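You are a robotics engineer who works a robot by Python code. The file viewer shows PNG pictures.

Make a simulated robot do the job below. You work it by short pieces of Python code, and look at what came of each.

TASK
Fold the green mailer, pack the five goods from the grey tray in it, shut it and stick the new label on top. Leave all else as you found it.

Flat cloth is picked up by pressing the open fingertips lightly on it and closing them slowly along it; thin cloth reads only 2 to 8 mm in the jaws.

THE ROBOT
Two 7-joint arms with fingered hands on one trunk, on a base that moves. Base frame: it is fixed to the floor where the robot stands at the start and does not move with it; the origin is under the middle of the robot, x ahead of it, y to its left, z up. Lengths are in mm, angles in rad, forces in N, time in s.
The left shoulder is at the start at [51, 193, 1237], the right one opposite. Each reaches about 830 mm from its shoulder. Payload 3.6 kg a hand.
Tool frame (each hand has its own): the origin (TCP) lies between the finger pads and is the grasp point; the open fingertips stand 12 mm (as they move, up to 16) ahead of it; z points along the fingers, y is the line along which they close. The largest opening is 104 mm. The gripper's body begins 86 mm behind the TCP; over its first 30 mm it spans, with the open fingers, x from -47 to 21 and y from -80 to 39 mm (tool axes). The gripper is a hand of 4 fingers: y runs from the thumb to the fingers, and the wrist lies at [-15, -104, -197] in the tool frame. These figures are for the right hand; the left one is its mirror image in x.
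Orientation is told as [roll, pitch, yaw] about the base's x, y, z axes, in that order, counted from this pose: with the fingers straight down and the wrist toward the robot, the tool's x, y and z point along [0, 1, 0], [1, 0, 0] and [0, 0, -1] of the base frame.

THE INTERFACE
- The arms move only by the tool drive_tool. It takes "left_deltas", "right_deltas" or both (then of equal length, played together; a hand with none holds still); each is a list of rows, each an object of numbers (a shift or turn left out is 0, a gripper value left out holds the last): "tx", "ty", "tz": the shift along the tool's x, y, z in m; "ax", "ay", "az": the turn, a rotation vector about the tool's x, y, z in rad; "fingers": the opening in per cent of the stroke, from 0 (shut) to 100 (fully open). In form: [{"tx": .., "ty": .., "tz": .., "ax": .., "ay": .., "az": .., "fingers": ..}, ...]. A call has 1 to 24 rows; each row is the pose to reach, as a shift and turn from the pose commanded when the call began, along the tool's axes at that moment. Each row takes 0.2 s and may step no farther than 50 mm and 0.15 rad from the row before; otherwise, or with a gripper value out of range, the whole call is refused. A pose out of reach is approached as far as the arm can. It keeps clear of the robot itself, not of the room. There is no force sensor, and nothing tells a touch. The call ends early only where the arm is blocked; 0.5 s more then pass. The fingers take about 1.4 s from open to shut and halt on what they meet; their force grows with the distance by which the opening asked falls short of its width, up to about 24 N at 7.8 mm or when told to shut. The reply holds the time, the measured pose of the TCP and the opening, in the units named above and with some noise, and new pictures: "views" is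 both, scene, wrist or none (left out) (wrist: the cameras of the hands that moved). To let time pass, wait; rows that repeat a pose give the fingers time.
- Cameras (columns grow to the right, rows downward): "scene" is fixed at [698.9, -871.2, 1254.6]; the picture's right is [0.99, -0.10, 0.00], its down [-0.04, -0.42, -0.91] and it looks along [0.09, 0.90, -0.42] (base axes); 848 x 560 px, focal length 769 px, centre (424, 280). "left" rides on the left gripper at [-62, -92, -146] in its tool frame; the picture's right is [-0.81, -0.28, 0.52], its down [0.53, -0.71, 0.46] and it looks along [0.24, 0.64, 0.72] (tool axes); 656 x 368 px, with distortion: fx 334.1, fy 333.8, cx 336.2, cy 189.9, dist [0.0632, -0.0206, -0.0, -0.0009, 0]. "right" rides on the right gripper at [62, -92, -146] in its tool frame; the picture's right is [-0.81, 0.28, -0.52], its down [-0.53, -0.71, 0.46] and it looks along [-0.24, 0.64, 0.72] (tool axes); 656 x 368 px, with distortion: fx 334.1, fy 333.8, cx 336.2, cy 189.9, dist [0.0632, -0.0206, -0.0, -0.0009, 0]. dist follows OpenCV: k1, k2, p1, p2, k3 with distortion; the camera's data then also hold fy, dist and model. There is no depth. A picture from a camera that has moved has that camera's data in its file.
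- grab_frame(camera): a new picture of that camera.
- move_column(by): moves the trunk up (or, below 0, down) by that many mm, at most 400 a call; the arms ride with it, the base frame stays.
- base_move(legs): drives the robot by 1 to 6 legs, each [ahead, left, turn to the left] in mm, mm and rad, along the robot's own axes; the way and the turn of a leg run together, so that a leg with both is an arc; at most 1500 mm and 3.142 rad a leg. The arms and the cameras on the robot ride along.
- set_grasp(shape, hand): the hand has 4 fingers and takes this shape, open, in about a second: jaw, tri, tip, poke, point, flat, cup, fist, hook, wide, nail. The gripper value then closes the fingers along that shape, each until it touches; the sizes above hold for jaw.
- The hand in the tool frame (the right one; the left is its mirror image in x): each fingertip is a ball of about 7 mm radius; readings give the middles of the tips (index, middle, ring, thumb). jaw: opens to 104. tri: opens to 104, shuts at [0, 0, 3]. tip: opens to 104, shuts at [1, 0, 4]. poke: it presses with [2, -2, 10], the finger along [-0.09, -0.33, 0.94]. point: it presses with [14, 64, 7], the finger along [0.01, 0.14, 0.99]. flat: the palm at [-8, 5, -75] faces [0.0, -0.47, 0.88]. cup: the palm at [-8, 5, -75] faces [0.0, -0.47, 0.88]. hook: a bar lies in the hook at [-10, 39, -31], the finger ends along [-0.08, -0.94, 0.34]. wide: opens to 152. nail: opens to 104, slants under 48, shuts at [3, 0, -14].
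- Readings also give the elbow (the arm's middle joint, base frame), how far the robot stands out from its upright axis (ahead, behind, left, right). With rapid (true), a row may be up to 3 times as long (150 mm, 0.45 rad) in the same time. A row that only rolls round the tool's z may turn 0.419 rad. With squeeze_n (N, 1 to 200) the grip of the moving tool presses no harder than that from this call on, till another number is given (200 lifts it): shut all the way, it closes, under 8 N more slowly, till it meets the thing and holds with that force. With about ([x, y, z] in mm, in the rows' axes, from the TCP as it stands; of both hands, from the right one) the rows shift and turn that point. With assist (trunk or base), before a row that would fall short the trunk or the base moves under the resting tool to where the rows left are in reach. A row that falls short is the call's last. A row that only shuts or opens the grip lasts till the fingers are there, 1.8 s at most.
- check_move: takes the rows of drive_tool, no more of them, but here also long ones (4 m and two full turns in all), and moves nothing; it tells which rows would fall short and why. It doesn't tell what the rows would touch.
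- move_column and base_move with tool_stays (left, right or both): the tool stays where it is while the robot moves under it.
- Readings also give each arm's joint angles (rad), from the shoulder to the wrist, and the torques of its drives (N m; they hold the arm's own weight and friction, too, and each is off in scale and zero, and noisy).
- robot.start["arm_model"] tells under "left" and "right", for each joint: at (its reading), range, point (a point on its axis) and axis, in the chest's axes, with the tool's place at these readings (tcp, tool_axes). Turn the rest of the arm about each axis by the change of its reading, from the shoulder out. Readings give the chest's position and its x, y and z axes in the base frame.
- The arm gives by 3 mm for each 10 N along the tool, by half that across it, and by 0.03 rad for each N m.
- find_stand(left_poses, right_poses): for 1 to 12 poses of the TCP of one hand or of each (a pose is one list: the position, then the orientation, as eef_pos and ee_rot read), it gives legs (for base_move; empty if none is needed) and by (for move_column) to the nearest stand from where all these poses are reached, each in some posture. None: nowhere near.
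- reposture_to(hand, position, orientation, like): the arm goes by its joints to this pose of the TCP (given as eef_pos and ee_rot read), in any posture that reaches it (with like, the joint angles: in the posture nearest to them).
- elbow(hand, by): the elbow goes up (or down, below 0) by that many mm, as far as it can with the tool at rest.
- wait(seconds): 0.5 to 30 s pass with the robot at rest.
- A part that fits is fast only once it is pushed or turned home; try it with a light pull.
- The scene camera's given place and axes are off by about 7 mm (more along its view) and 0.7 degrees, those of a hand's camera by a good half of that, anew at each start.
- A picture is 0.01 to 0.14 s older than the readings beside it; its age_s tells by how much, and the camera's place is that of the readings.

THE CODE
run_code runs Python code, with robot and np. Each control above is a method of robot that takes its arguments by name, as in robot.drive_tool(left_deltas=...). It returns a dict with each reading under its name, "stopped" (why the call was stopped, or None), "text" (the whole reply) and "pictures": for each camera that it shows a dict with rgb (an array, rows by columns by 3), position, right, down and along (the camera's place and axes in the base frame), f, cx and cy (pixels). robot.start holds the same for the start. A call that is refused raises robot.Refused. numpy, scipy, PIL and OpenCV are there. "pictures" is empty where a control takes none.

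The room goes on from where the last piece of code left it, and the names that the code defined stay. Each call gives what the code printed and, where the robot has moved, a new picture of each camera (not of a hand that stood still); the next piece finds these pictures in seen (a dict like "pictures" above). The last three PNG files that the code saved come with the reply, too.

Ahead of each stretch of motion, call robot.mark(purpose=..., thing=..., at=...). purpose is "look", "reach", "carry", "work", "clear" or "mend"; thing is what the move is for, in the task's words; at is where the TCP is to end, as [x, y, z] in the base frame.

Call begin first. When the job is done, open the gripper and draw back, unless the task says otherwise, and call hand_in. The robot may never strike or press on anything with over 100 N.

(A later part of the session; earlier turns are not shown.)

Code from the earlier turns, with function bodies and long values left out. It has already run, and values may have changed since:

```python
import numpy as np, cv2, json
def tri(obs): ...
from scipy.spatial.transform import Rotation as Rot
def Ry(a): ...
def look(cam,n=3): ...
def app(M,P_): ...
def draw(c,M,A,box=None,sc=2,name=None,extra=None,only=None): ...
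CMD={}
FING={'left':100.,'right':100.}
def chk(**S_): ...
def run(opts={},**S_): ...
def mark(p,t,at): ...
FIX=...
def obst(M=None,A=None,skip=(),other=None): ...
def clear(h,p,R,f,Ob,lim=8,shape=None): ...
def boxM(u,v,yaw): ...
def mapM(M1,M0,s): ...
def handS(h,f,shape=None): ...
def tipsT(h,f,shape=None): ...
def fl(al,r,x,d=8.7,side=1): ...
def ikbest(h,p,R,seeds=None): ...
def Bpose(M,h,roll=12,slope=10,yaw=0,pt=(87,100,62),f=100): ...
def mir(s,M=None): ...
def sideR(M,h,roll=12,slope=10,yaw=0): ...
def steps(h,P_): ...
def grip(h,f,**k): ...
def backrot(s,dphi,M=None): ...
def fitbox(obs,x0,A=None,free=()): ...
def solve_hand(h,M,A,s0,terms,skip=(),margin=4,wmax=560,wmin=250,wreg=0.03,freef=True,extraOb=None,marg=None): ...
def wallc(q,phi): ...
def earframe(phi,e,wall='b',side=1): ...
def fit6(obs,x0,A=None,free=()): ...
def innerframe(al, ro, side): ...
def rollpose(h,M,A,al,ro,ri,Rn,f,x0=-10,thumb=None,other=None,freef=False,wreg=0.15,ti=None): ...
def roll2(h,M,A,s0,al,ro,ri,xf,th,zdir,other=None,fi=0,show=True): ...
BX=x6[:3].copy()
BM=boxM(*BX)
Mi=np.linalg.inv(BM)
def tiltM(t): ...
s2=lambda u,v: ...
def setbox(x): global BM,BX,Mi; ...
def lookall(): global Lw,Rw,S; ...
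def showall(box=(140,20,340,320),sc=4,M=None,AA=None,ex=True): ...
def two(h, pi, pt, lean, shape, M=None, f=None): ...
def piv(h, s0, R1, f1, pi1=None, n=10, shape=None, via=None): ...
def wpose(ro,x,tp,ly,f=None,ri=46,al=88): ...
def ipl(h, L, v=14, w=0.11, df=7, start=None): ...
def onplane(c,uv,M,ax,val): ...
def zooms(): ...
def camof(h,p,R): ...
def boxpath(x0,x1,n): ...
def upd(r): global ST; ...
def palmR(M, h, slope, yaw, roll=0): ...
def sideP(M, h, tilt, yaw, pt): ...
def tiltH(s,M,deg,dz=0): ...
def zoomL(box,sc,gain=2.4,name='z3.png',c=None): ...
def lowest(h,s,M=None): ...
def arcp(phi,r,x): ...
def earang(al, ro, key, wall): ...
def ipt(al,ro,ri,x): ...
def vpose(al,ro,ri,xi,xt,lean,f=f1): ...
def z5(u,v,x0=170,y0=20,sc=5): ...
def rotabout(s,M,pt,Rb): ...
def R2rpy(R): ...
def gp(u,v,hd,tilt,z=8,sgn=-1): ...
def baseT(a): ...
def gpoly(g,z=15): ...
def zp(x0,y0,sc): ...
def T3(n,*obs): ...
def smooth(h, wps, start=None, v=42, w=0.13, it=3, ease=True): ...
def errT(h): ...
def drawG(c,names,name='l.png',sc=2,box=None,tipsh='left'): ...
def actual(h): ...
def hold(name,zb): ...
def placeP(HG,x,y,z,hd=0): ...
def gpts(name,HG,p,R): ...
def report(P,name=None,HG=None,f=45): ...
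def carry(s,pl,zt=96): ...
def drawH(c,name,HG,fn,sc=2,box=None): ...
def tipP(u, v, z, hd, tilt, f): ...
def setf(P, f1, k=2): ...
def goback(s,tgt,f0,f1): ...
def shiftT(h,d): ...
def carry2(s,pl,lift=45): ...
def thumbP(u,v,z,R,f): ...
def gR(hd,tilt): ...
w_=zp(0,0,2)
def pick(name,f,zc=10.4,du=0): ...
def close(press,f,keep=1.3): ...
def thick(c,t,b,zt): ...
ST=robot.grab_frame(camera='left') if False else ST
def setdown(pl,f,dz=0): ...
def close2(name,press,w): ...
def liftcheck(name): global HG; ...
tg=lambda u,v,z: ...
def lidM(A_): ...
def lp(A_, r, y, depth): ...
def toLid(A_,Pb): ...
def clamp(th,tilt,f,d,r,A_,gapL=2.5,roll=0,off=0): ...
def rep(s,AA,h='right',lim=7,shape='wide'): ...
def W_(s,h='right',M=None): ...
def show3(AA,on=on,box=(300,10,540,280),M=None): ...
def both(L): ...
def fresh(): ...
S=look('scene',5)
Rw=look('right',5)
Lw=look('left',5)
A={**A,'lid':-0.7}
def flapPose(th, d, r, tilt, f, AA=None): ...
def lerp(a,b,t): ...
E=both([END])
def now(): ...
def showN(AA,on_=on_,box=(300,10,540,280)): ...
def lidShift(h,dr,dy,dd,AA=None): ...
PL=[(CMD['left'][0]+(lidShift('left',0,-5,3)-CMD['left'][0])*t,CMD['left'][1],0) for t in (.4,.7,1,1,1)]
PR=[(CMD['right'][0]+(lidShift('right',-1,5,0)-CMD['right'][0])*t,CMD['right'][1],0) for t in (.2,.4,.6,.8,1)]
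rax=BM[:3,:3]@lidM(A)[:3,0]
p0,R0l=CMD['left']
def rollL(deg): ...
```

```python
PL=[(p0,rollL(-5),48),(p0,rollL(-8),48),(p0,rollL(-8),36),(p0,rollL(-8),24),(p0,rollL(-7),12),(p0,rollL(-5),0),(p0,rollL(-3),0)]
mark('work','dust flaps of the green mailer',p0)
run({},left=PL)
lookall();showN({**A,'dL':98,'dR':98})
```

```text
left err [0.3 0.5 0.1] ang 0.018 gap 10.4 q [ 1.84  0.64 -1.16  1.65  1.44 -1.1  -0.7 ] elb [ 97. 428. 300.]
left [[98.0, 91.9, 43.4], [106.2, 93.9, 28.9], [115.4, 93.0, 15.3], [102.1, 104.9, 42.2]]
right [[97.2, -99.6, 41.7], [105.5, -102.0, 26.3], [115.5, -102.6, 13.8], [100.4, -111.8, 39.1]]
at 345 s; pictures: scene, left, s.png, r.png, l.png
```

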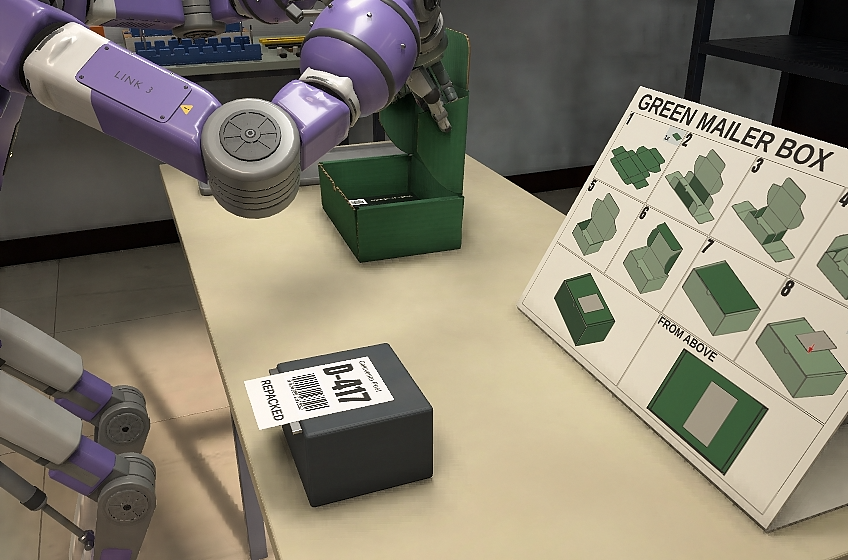

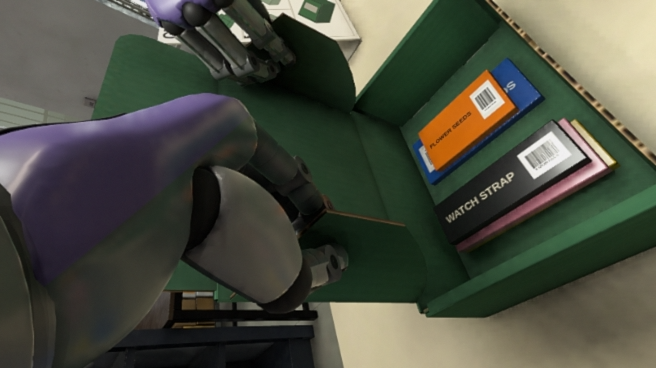

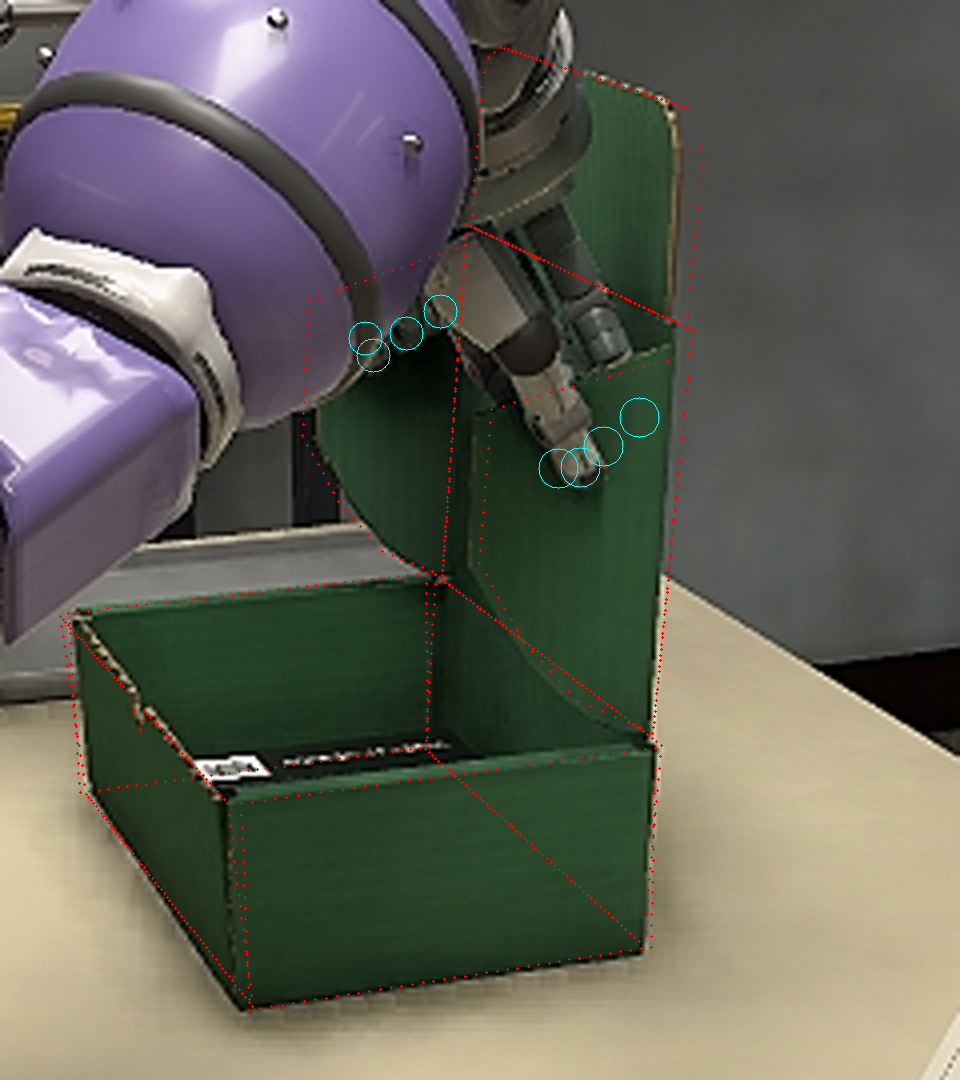

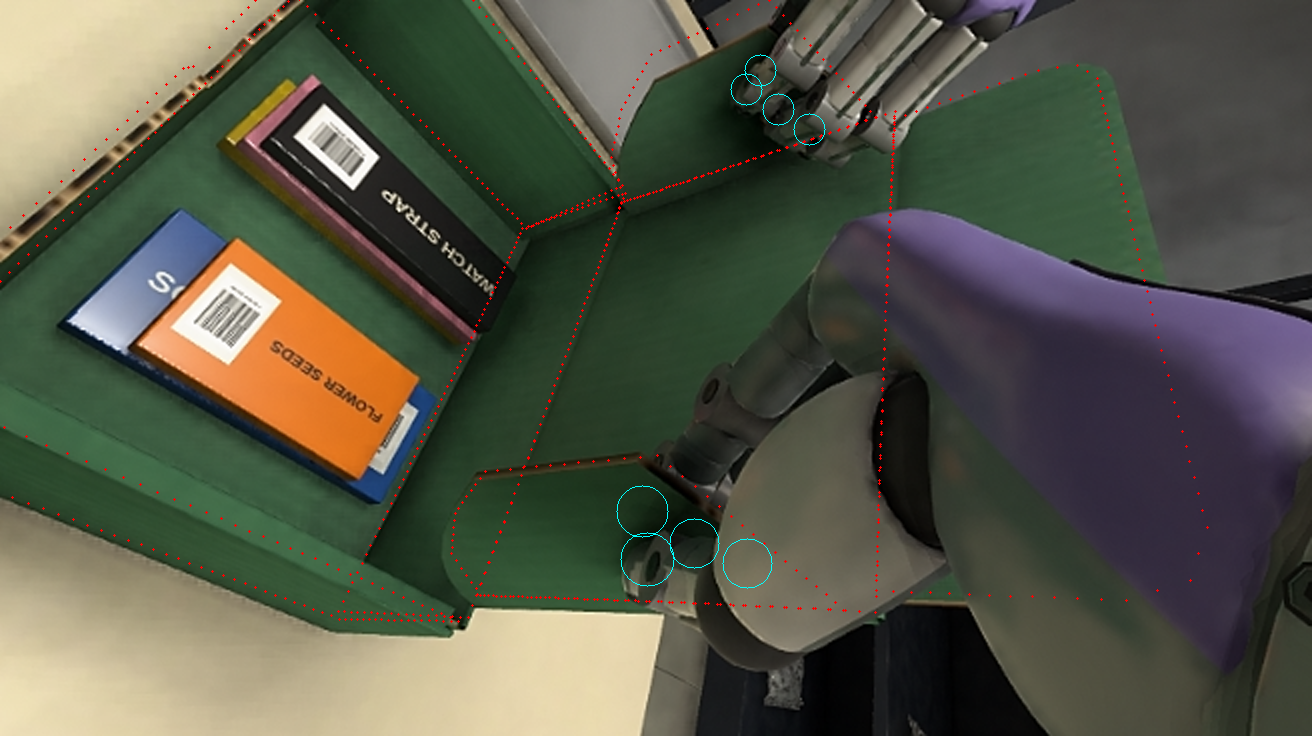

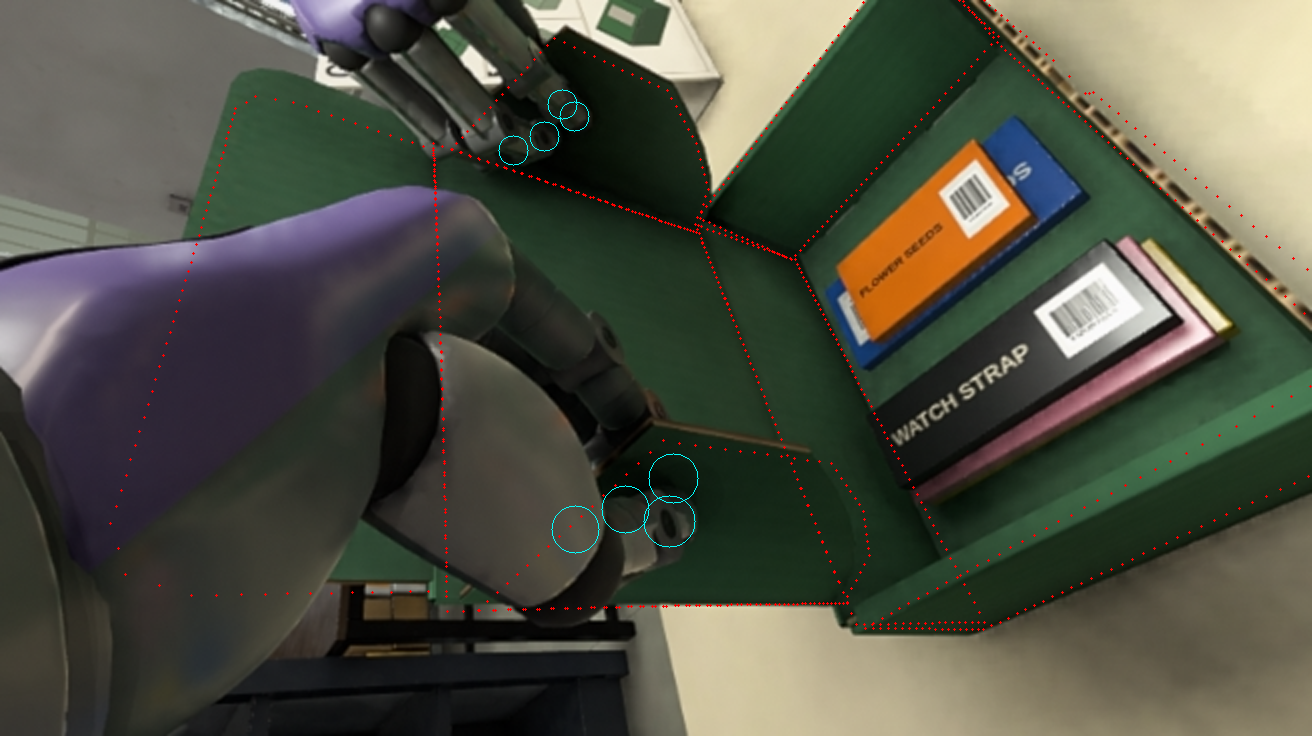

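```python
S=look('scene',6)
zoomL((300,20,500,280),5,1.8,'s.png',S)
zoomL((0,0,656,368),2,1.6,'r.png',Rw);zoomL((0,0,656,368),2,1.8,'l.png',Lw)
```

```text
at 345 s; pictures: s.png, r.png, l.png
```

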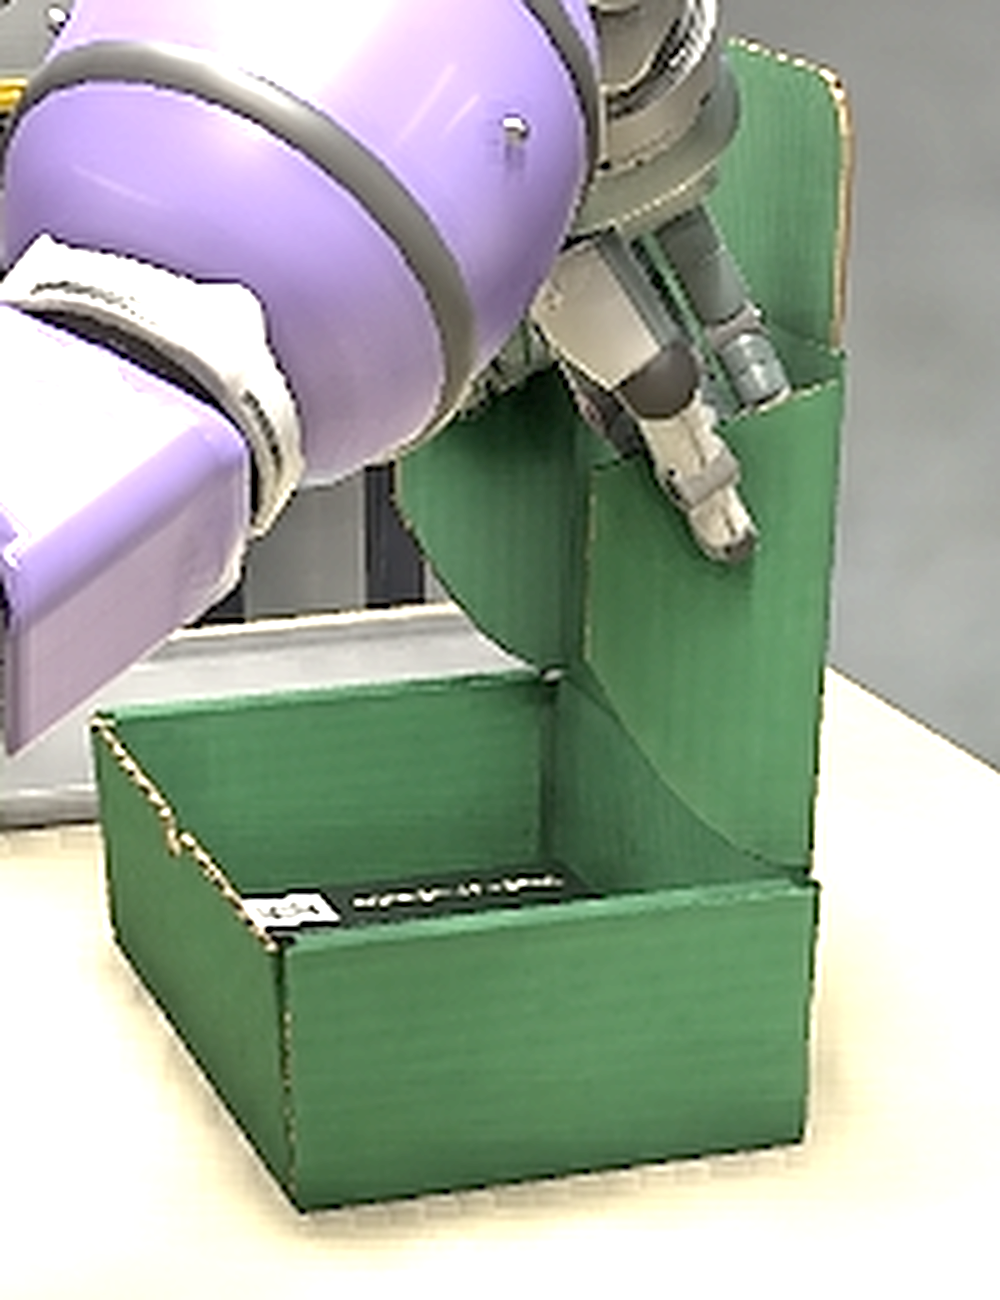

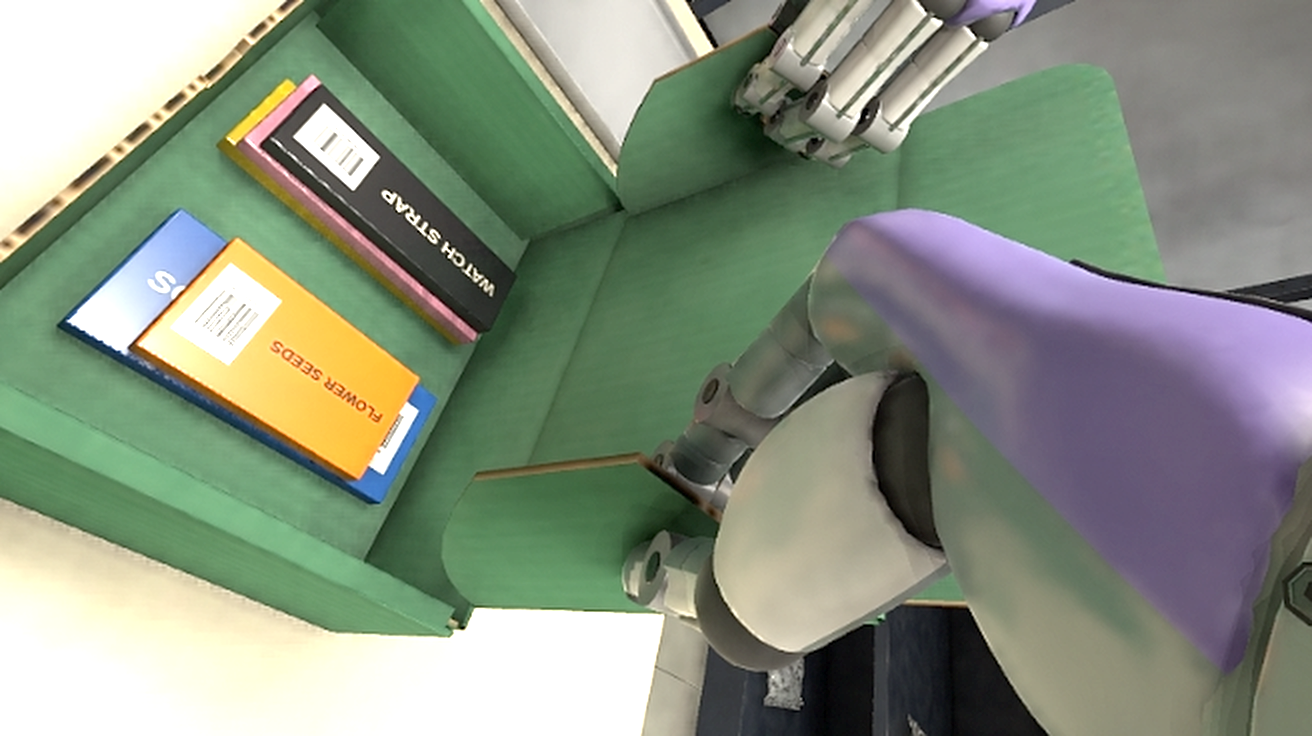

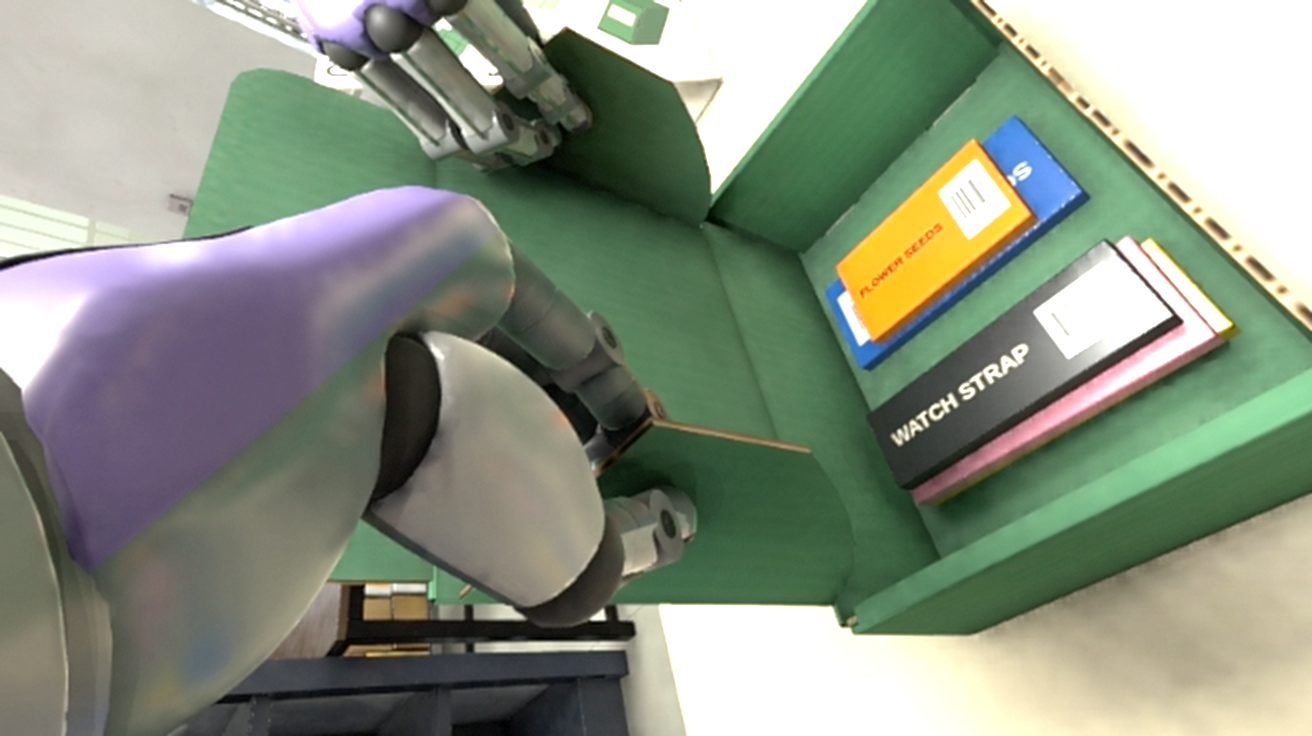

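```python
z=zp(300,20,5)
obs=[(S,z(302,1213),'oR',0),(S,z(804,1140),'oR',1),(S,z(110,943),'oL',0),(S,z(97,716),'f',2),(S,z(278,946),'f',6),(S,z(812,868),'lid',0),(S,z(552,676),'lid',3),(S,z(845,350),'lid',1),(S,z(594,468),'dR',4),(S,z(587,657),'dR',3),
(Rw,w_(335,633),'oR',1),(Rw,w_(643,457),'dR',4),(Rw,w_(474,476),'dR',3),(Rw,w_(622,208),'lid',3),(Rw,w_(655,80),'dL',3),(Rw,w_(770,28),'dL',4),
(Lw,w_(975,633),'oL',1),(Lw,w_(704,222),'lid',0),(Lw,w_(566,28),'dR',4),(Lw,w_(673,82),'dR',3),(Lw,w_(810,452),'dL',3),(Lw,w_(652,421),'dL',4),(Lw,w_(836,604),'lid',3),(Lw,w_(430,602),'lid',2)]
x=fitbox(obs,BX,{**A,'dL':104,'dR':98},free=('lid','dL','dR'))
x_s=fitbox(obs[:10],BX,{**A,'dL':104,'dR':98},free=('lid','dR'))
for i in range(0,4): pass
print(T3('lidTR',(S,*z(845,350)),(S,*z(845,350))) if False else '')
Mt=boxM(*x[:3])
def tb(n,*o):
    X,e=tri(o);print(n,app(np.linalg.inv(Mt),X).round(1),e)
tb('dR4',(S,*z(594,468)),(Rw,*w_(643,457)),(Lw,*w_(566,28)))
tb('dR3',(S,*z(587,657)),(Rw,*w_(474,476)),(Lw,*w_(673,82)))
tb('dL3',(Rw,*w_(655,80)),(Lw,*w_(810,452)))
tb('dL4',(Rw,*w_(770,28)),(Lw,*w_(652,421)))
tb('hL',(S,*z(552,676)),(Rw,*w_(622,208)),(Lw,*w_(836,604)))
tb('hR',(S,*z(812,868)),(Lw,*w_(704,222)))
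tb('notch',(S,*z(178,850)),(Rw,*w_(205,84)))
```

```text
[308.5  20.4  -1.9] {'lid': 0.1, 'dL': 105.8, 'dR': 95.5} median 1.9 bad [('oR', 1, 7), ('lid', 0, 4), ('lid', 2, 7)]
[307.9  20.8  -1.4] {'lid': 1.1, 'dR': 99.9} median 1.3 bad []

dR4 [[  18.9 -101.9  199.5]] [1.4, 1.9, 1.4]
dR3 [[  16.  -102.5  146.8]] [1.0, 1.5, 1.0]
dL3 [[ 20.4  91.5 146.1]] [0.7, 0.7]
dL4 [[ 23.6  89.9 199.2]] [0.8, 0.8]
hL [[ 78.6 109.3  78.1]] [2.4, 1.2, 2.4]
hR [[  78.8 -111.6   79.1]] [2.4, 2.4]
notch [[-80.   -7.6  70.8]] [2.7, 2.7]
at 345 s; pictures: none, as the robot has not moved
```

```python
setbox([308.3,20.5,-1.7]);A={**A,'lid':0.5,'dL':106,'dR':97}
print(FIX.keys())
HP=(80.5,0,78.3)
def lidrot(h,deg): return rotabout((*CMD[h],FING[h]),BM,HP,Ry(-deg))
for deg in (0,20,40,50,55,58):
    AA={**A,'lid':0.5+deg}
    for h in ('left','right'):
        p,R,f=lidrot(h,deg);print(deg,h,app(Mi,p)[0].round(),clear(h,p,R,0,obst(BM,AA,skip=('dL','dR','lid')),15),ikbest(h,p,R,[ST[h+'_joint angles']]))
P={h:[lidrot(h,d) for d in np.linspace(0,58,10)[1:]] for h in ('left','right')}
chk(**P)
for f in (100,68,50):
    S_,lab=handS('right',f,'wide');print(f,[(lab[i],S_[i].round().tolist()) for i in (0,3,6,8,9,30,33,36,38,39)])
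print([(lab[i],S_[i].round().tolist()) for i in range(40,len(lab))])
```

```text
dict_keys(['table', 'printer', 'tray', 'board'])
0 left [ 46.  99. 185.] W430  [ 1.81  0.63 -1.12  1.66  1.4  -1.12 -0.69] e0/0.00 m0.86 j4 W430 elb[ 96. 423. 293.]
0 right [ 54. -98. 180.] W431 tuck:f2_4 8 [ 1.64  0.78 -0.87  1.67  1.42 -1.23 -0.85] e0/0.00 m0.78 j6 W431 elb[  57. -329.  267.]
20 left [ 11.  99. 167.] W320  [ 1.62  0.81 -1.13  2.07  0.9  -0.9  -0.47] e0/0.00 m0.44 j4 W320 elb[ 51. 467. 258.]
20 right [ 20. -98. 165.] W324 tuck:f2_4 8 [ 1.24  0.88 -0.63  2.08  1.04 -1.01 -0.8 ] e0/0.00 m0.44 j4 W324 elb[  -9. -356.  210.]
40 left [-15.  99. 138.] W264 tuck:f2_5 15 [ 1.27  0.87 -1.1   2.25  0.19 -0.73 -0.31] e0/0.00 m0.26 j4 W264 elb[ -3. 481. 201.]
40 right [ -6. -98. 139.] W269 tuck:f2_4 8 [ 0.77  0.88 -0.46  2.26  0.59 -0.68 -0.85] e0/0.00 m0.25 j4 W269 elb[ -87. -357.  157.]
50 left [-24.  99. 120.] W272 tuck:f2_5 15 [ 1.04  0.85 -1.04  2.24 -0.2  -0.61 -0.24] e0/0.00 m0.28 j4 W272 elb[-37. 477. 166.]
50 right [-15. -98. 123.] W275 tuck:f2_4 7 [ 0.57  0.83 -0.41  2.25  0.35 -0.46 -0.89] e0/0.00 m0.26 j4 W275 elb[-126. -347.  134.]
55 left [-27.  99. 111.] W285 tuck:f2_5 14 [ 0.92  0.82 -0.98  2.2  -0.41 -0.52 -0.19] e0/0.00 m0.31 j4 W285 elb[-58. 470. 146.]
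55 right [-19. -98. 115.] W287 tuck:f2_4 7 [ 0.49  0.78 -0.38  2.22  0.25 -0.34 -0.93] e0/0.00 m0.29 j4 W287 elb[-145. -336.  122.]
58 left [-29.  99. 105.] W295 tuck:f2_5 14 [ 0.84  0.79 -0.93  2.17 -0.54 -0.47 -0.16] e0/0.00 m0.34 j4 W295 elb[-72. 464. 134.]
58 right [-20. -98. 109.] W296 tuck:f2_4 7 [ 0.45  0.75 -0.37  2.19  0.2  -0.26 -0.96] e0/0.00 m0.32 j4 W296 elb[-155. -330.  115.]
9 rows: every row is in reach
left fingertips at the last pose, as now bent (base frame): [[708.0, 345.0, 900.0], [709.0, 348.0, 917.0], [711.0, 348.0, 933.0], [702.0, 357.0, 903.0]]
right fingertips at the last pose, as now bent (base frame): [[763.0, 162.0, 906.0], [765.0, 161.0, 924.0], [765.0, 160.0, 940.0], [765.0, 150.0, 911.0]]
100 [('f0_0', [14.0, 28.0, -76.0, 10.0]), ('f0_3', [10.0, 66.0, -54.0, 10.0]), ('f0_6', [7.0, 78.0, -33.0, 8.0]), ('f0_8', [6.0, 81.0, -20.0, 7.0]), ('f0_9', [6.0, 82.0, -14.0, 7.0]), ('th_0', [-6.0, -30.0, -87.0, 20.0]), ('th_3', [-3.0, -46.0, -55.0, 13.0]), ('th_6', [-1.0, -66.0, -28.0, 10.0]), ('th_8', [-0.0, -77.0, -19.0, 8.0]), ('th_9', [0.0, -83.0, -15.0, 8.0])]
68 [('f0_0', [14.0, 28.0, -76.0, 10.0]), ('f0_3', [10.0, 60.0, -44.0, 10.0]), ('f0_6', [7.0, 62.0, -17.0, 8.0]), ('f0_8', [6.0, 60.0, -3.0, 7.0]), ('f0_9', [6.0, 59.0, 4.0, 7.0]), ('th_0', [-6.0, -30.0, -87.0, 20.0]), ('th_3', [-3.0, -40.0, -53.0, 13.0]), ('th_6', [-1.0, -52.0, -21.0, 10.0]), ('th_8', [-0.0, -57.0, -6.0, 8.0]), ('th_9', [0.0, -60.0, 2.0, 8.0])]
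50 [('f0_0', [14.0, 28.0, -76.0, 10.0]), ('f0_3', [10.0, 53.0, -41.0, 10.0]), ('f0_6', [7.0, 51.0, -15.0, 8.0]), ('f0_8', [6.0, 47.0, -3.0, 7.0]), ('f0_9', [6.0, 45.0, 4.0, 7.0]), ('th_0', [-6.0, -30.0, -87.0, 20.0]), ('th_3', [-3.0, -36.0, -53.0, 13.0]), ('th_6', [-1.0, -43.0, -20.0, 10.0]), ('th_8', [-0.0, -45.0, -5.0, 8.0]), ('th_9', [0.0, -46.0, 2.0, 8.0])]
[('palm', [7.0, 22.0, -88.0, 17.0]), ('palm', [7.0, -2.0, -104.0, 18.0]), ('palm', [-12.0, 22.0, -88.0, 17.0]), ('palm', [-12.0, -2.0, -104.0, 18.0]), ('palm', [-30.0, 22.0, -88.0, 17.0]), ('palm', [-30.0, -2.0, -104.0, 18.0]), ('palm', [0.0, -28.0, -118.0, 21.0]), ('palm', [-26.0, -28.0, -118.0, 21.0]), ('wr1', [-15.0, -55.0, -132.0, 34.0]), ('wr2', [-15.0, -85.0, -172.0, 42.0]), ('wr3', [-15.0, -137.0, -241.0, 55.0]), ('cam', [62.0, -92.0, -146.0, 28.0])]
at 345 s; pictures: scene
```

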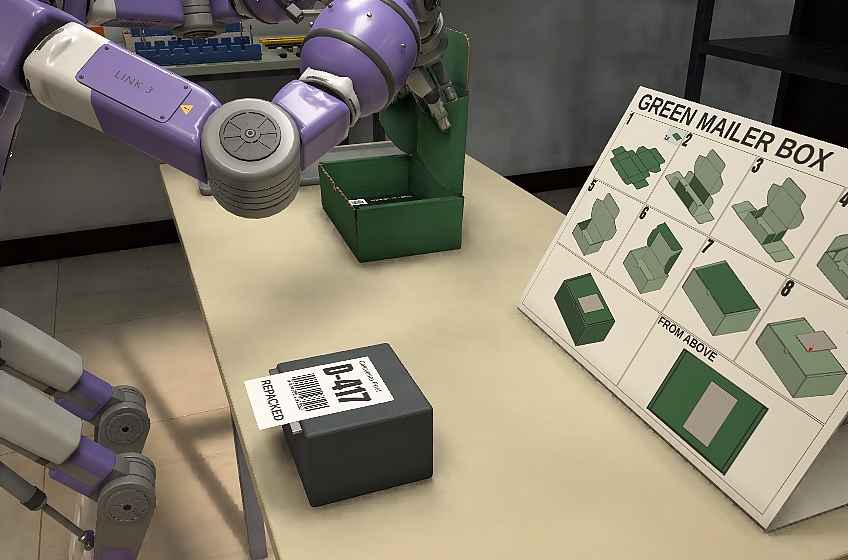

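```python
SW={h:(lambda s:(lambda deg:rotabout(s,BM,HP,Ry(-deg))))((*CMD[h],0)) for h in ('left','right')}
P={h:[SW[h](d) for d in (4,11,18,25,31,35)] for h in SW}
mark('work','lid of the green mailer',P['right'][-1][0])
run({},**P)
lookall();showN({**A,'lid':35.5})
```

```text
left err [-0.8 -0.2  0.3] ang 0.019 gap 4.6 q [ 1.43  0.88 -1.18  2.23  0.39 -0.75 -0.3 ] elb [ 18. 486. 228.]
right err [-1.2 -0.6  4.1] ang 0.013 gap 0.0 q [ 0.86  0.87 -0.44  2.26  0.71 -0.8  -0.86] elb [ -67. -358.  162.]
left [[100.5, 93.0, 42.9], [107.2, 95.4, 30.8], [117.6, 99.0, 17.3], [104.6, 106.1, 43.8]]
right [[98.4, -99.6, 35.6], [105.6, -100.8, 20.7], [115.1, -100.3, 7.5], [102.1, -112.2, 32.2]]
at 347 s; pictures: scene, right, left, s.png, r.png, l.png
```

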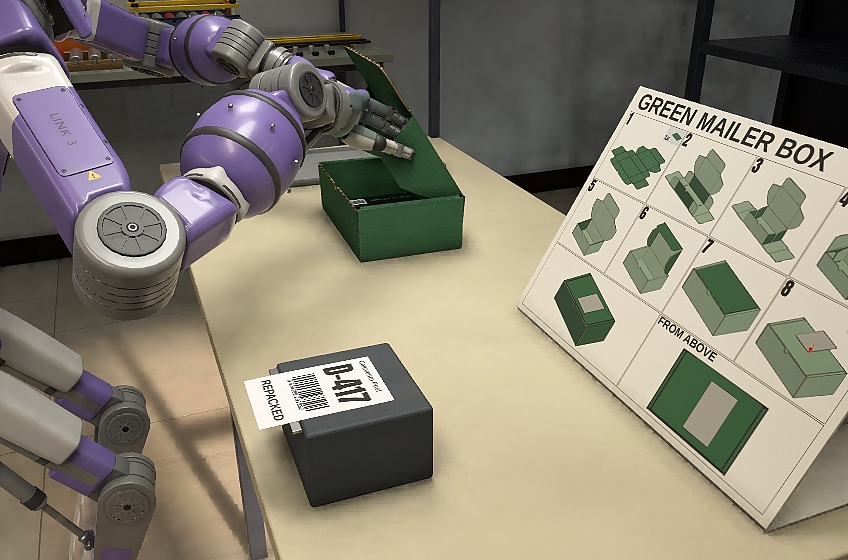

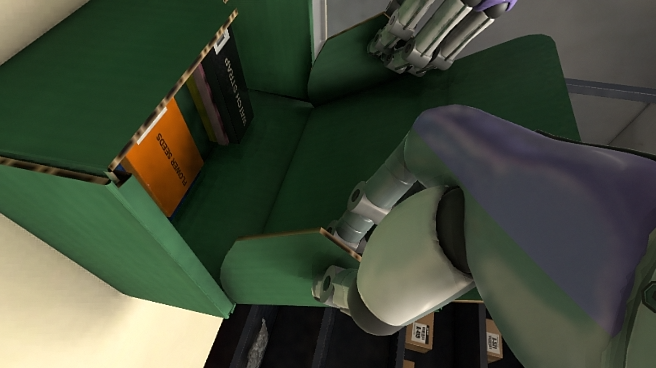

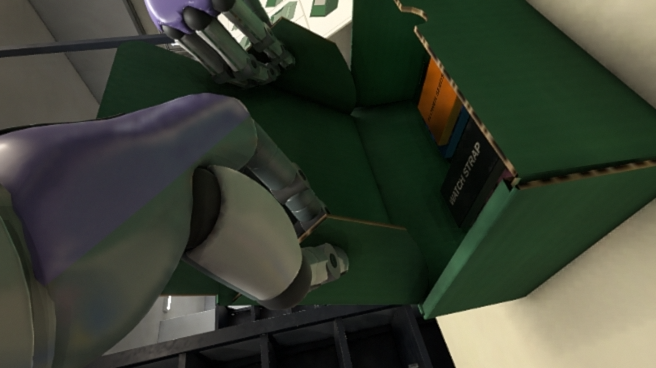

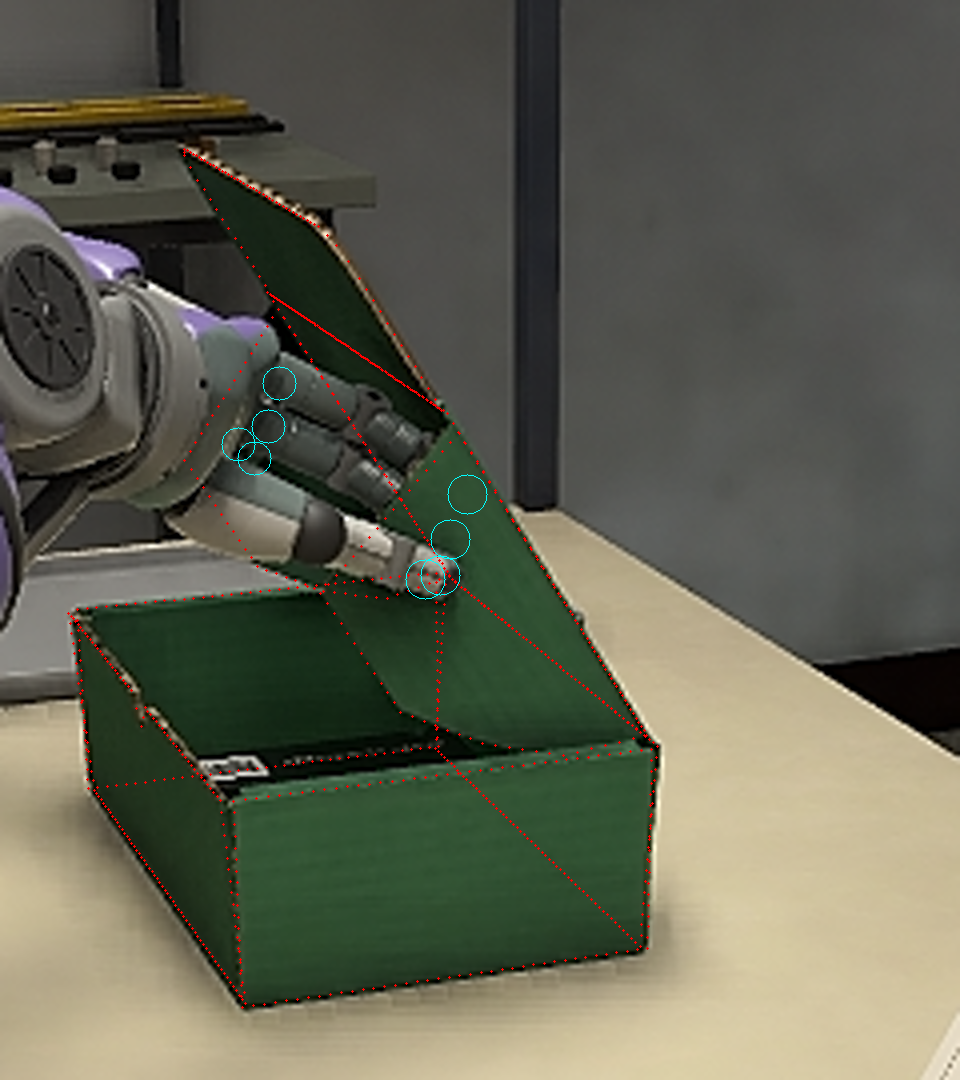

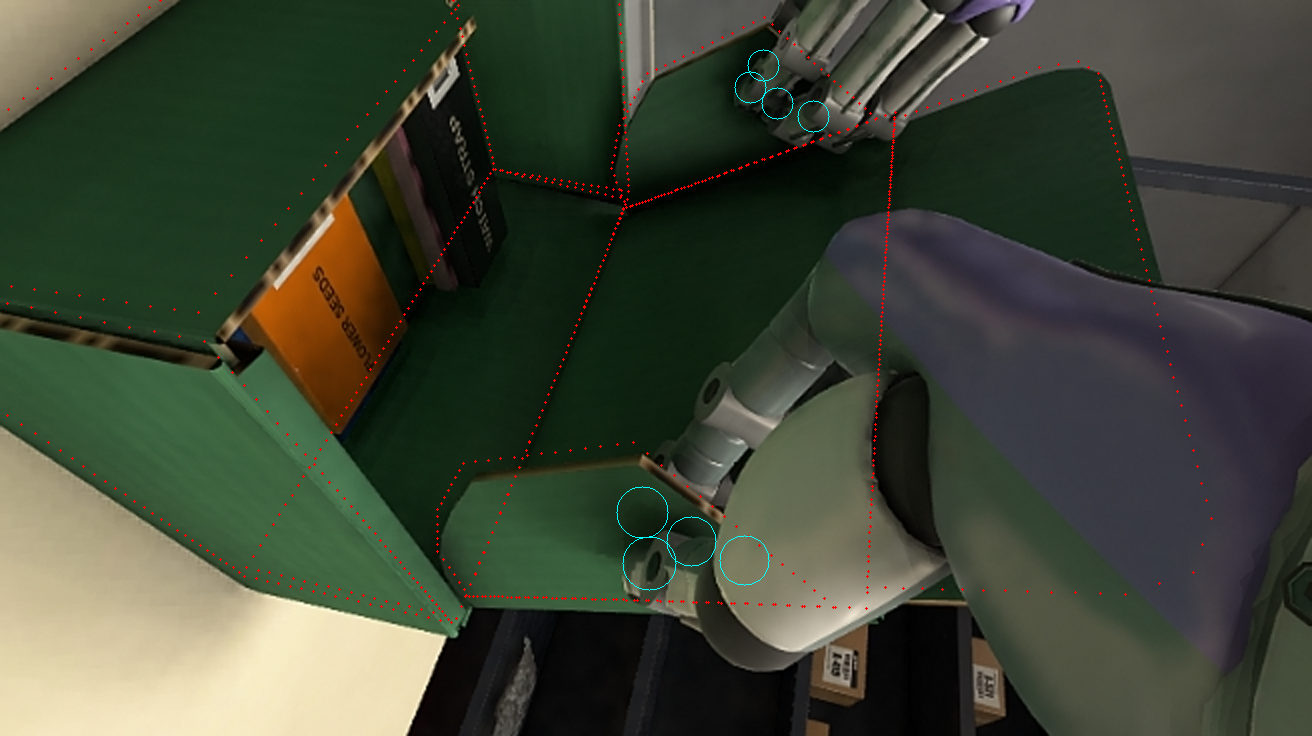

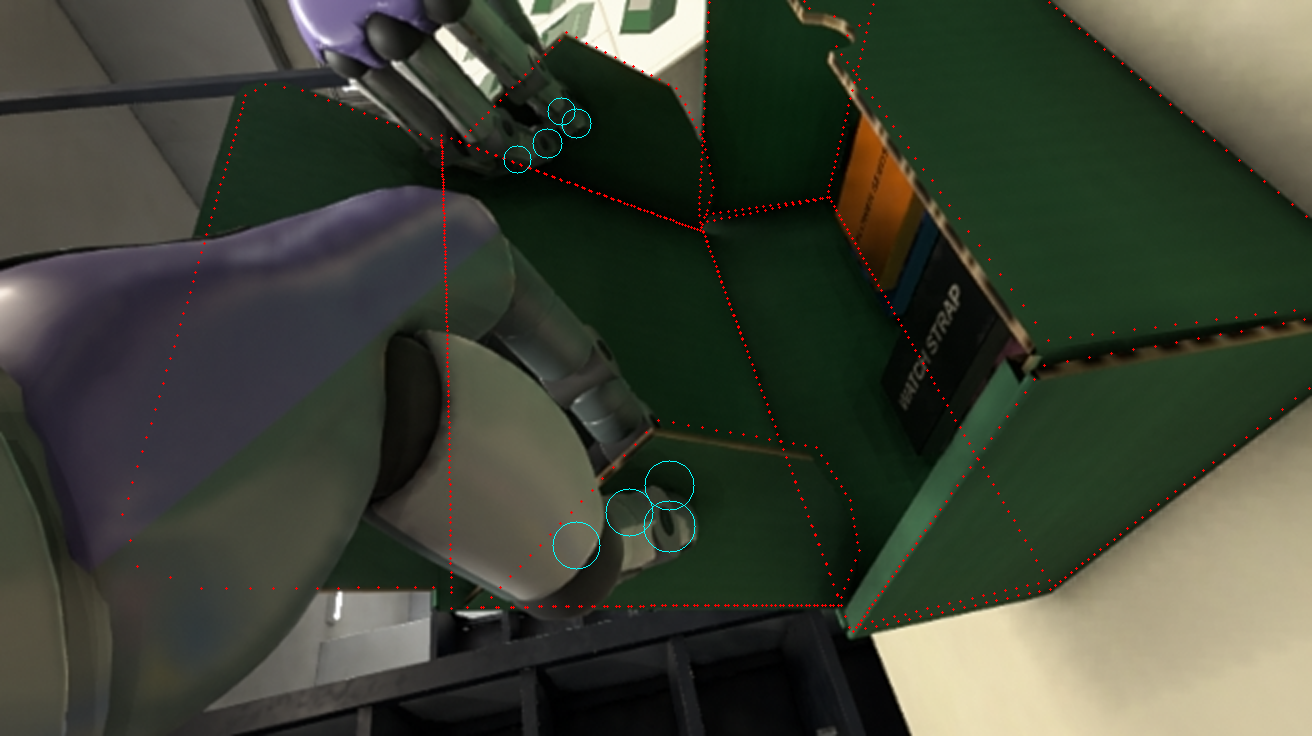

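```python
ds=(39,46,52,56,59)
P={h:[SW[h](d) for d in ds] for h in SW}
P['right']=[(p+np.array([0,0,-3.5])*(i+1)/5,R,f) for i,(p,R,f) in enumerate(P['right'])]
for h in P: print(clear(h,*P[h][-1],obst(BM,{**A,'lid':59.5},skip=('dL','dR','lid')),20))
mark('work','lid of the green mailer',P['right'][-1][0])
run({},**P)
A={**A,'lid':59.5,'dL':104}
lookall();showN(A)
```

```text
W298 f:f0_2 13, tuck:f2_5 14, fL:th_6 18, oL:th_6 16, iL:th_7 16
W302 f:f0_1 13, tuck:f2_4 11, fR:th_6 19, oR:th_6 17, iR:th_7 17
left err [-0.2  0.6 -1.4] ang 0.019 gap 4.7 q [ 0.85  0.8  -0.95  2.17 -0.6  -0.46 -0.1 ] elb [-70. 467. 134.]
right err [-1.1 -0.1  5.2] ang 0.015 gap 0.0 q [ 0.42  0.72 -0.35  2.18  0.21 -0.22 -1.01] elb [-159. -322.  111.]
left [[101.4, 93.7, 43.9], [107.2, 96.2, 30.9], [117.0, 98.1, 15.8], [104.6, 105.9, 44.9]]
right [[96.0, -98.8, 39.0], [102.6, -100.8, 22.9], [112.9, -99.6, 9.3], [99.6, -112.2, 34.2]]
at 348 s; pictures: scene, right, left, s.png, r.png, l.png
```

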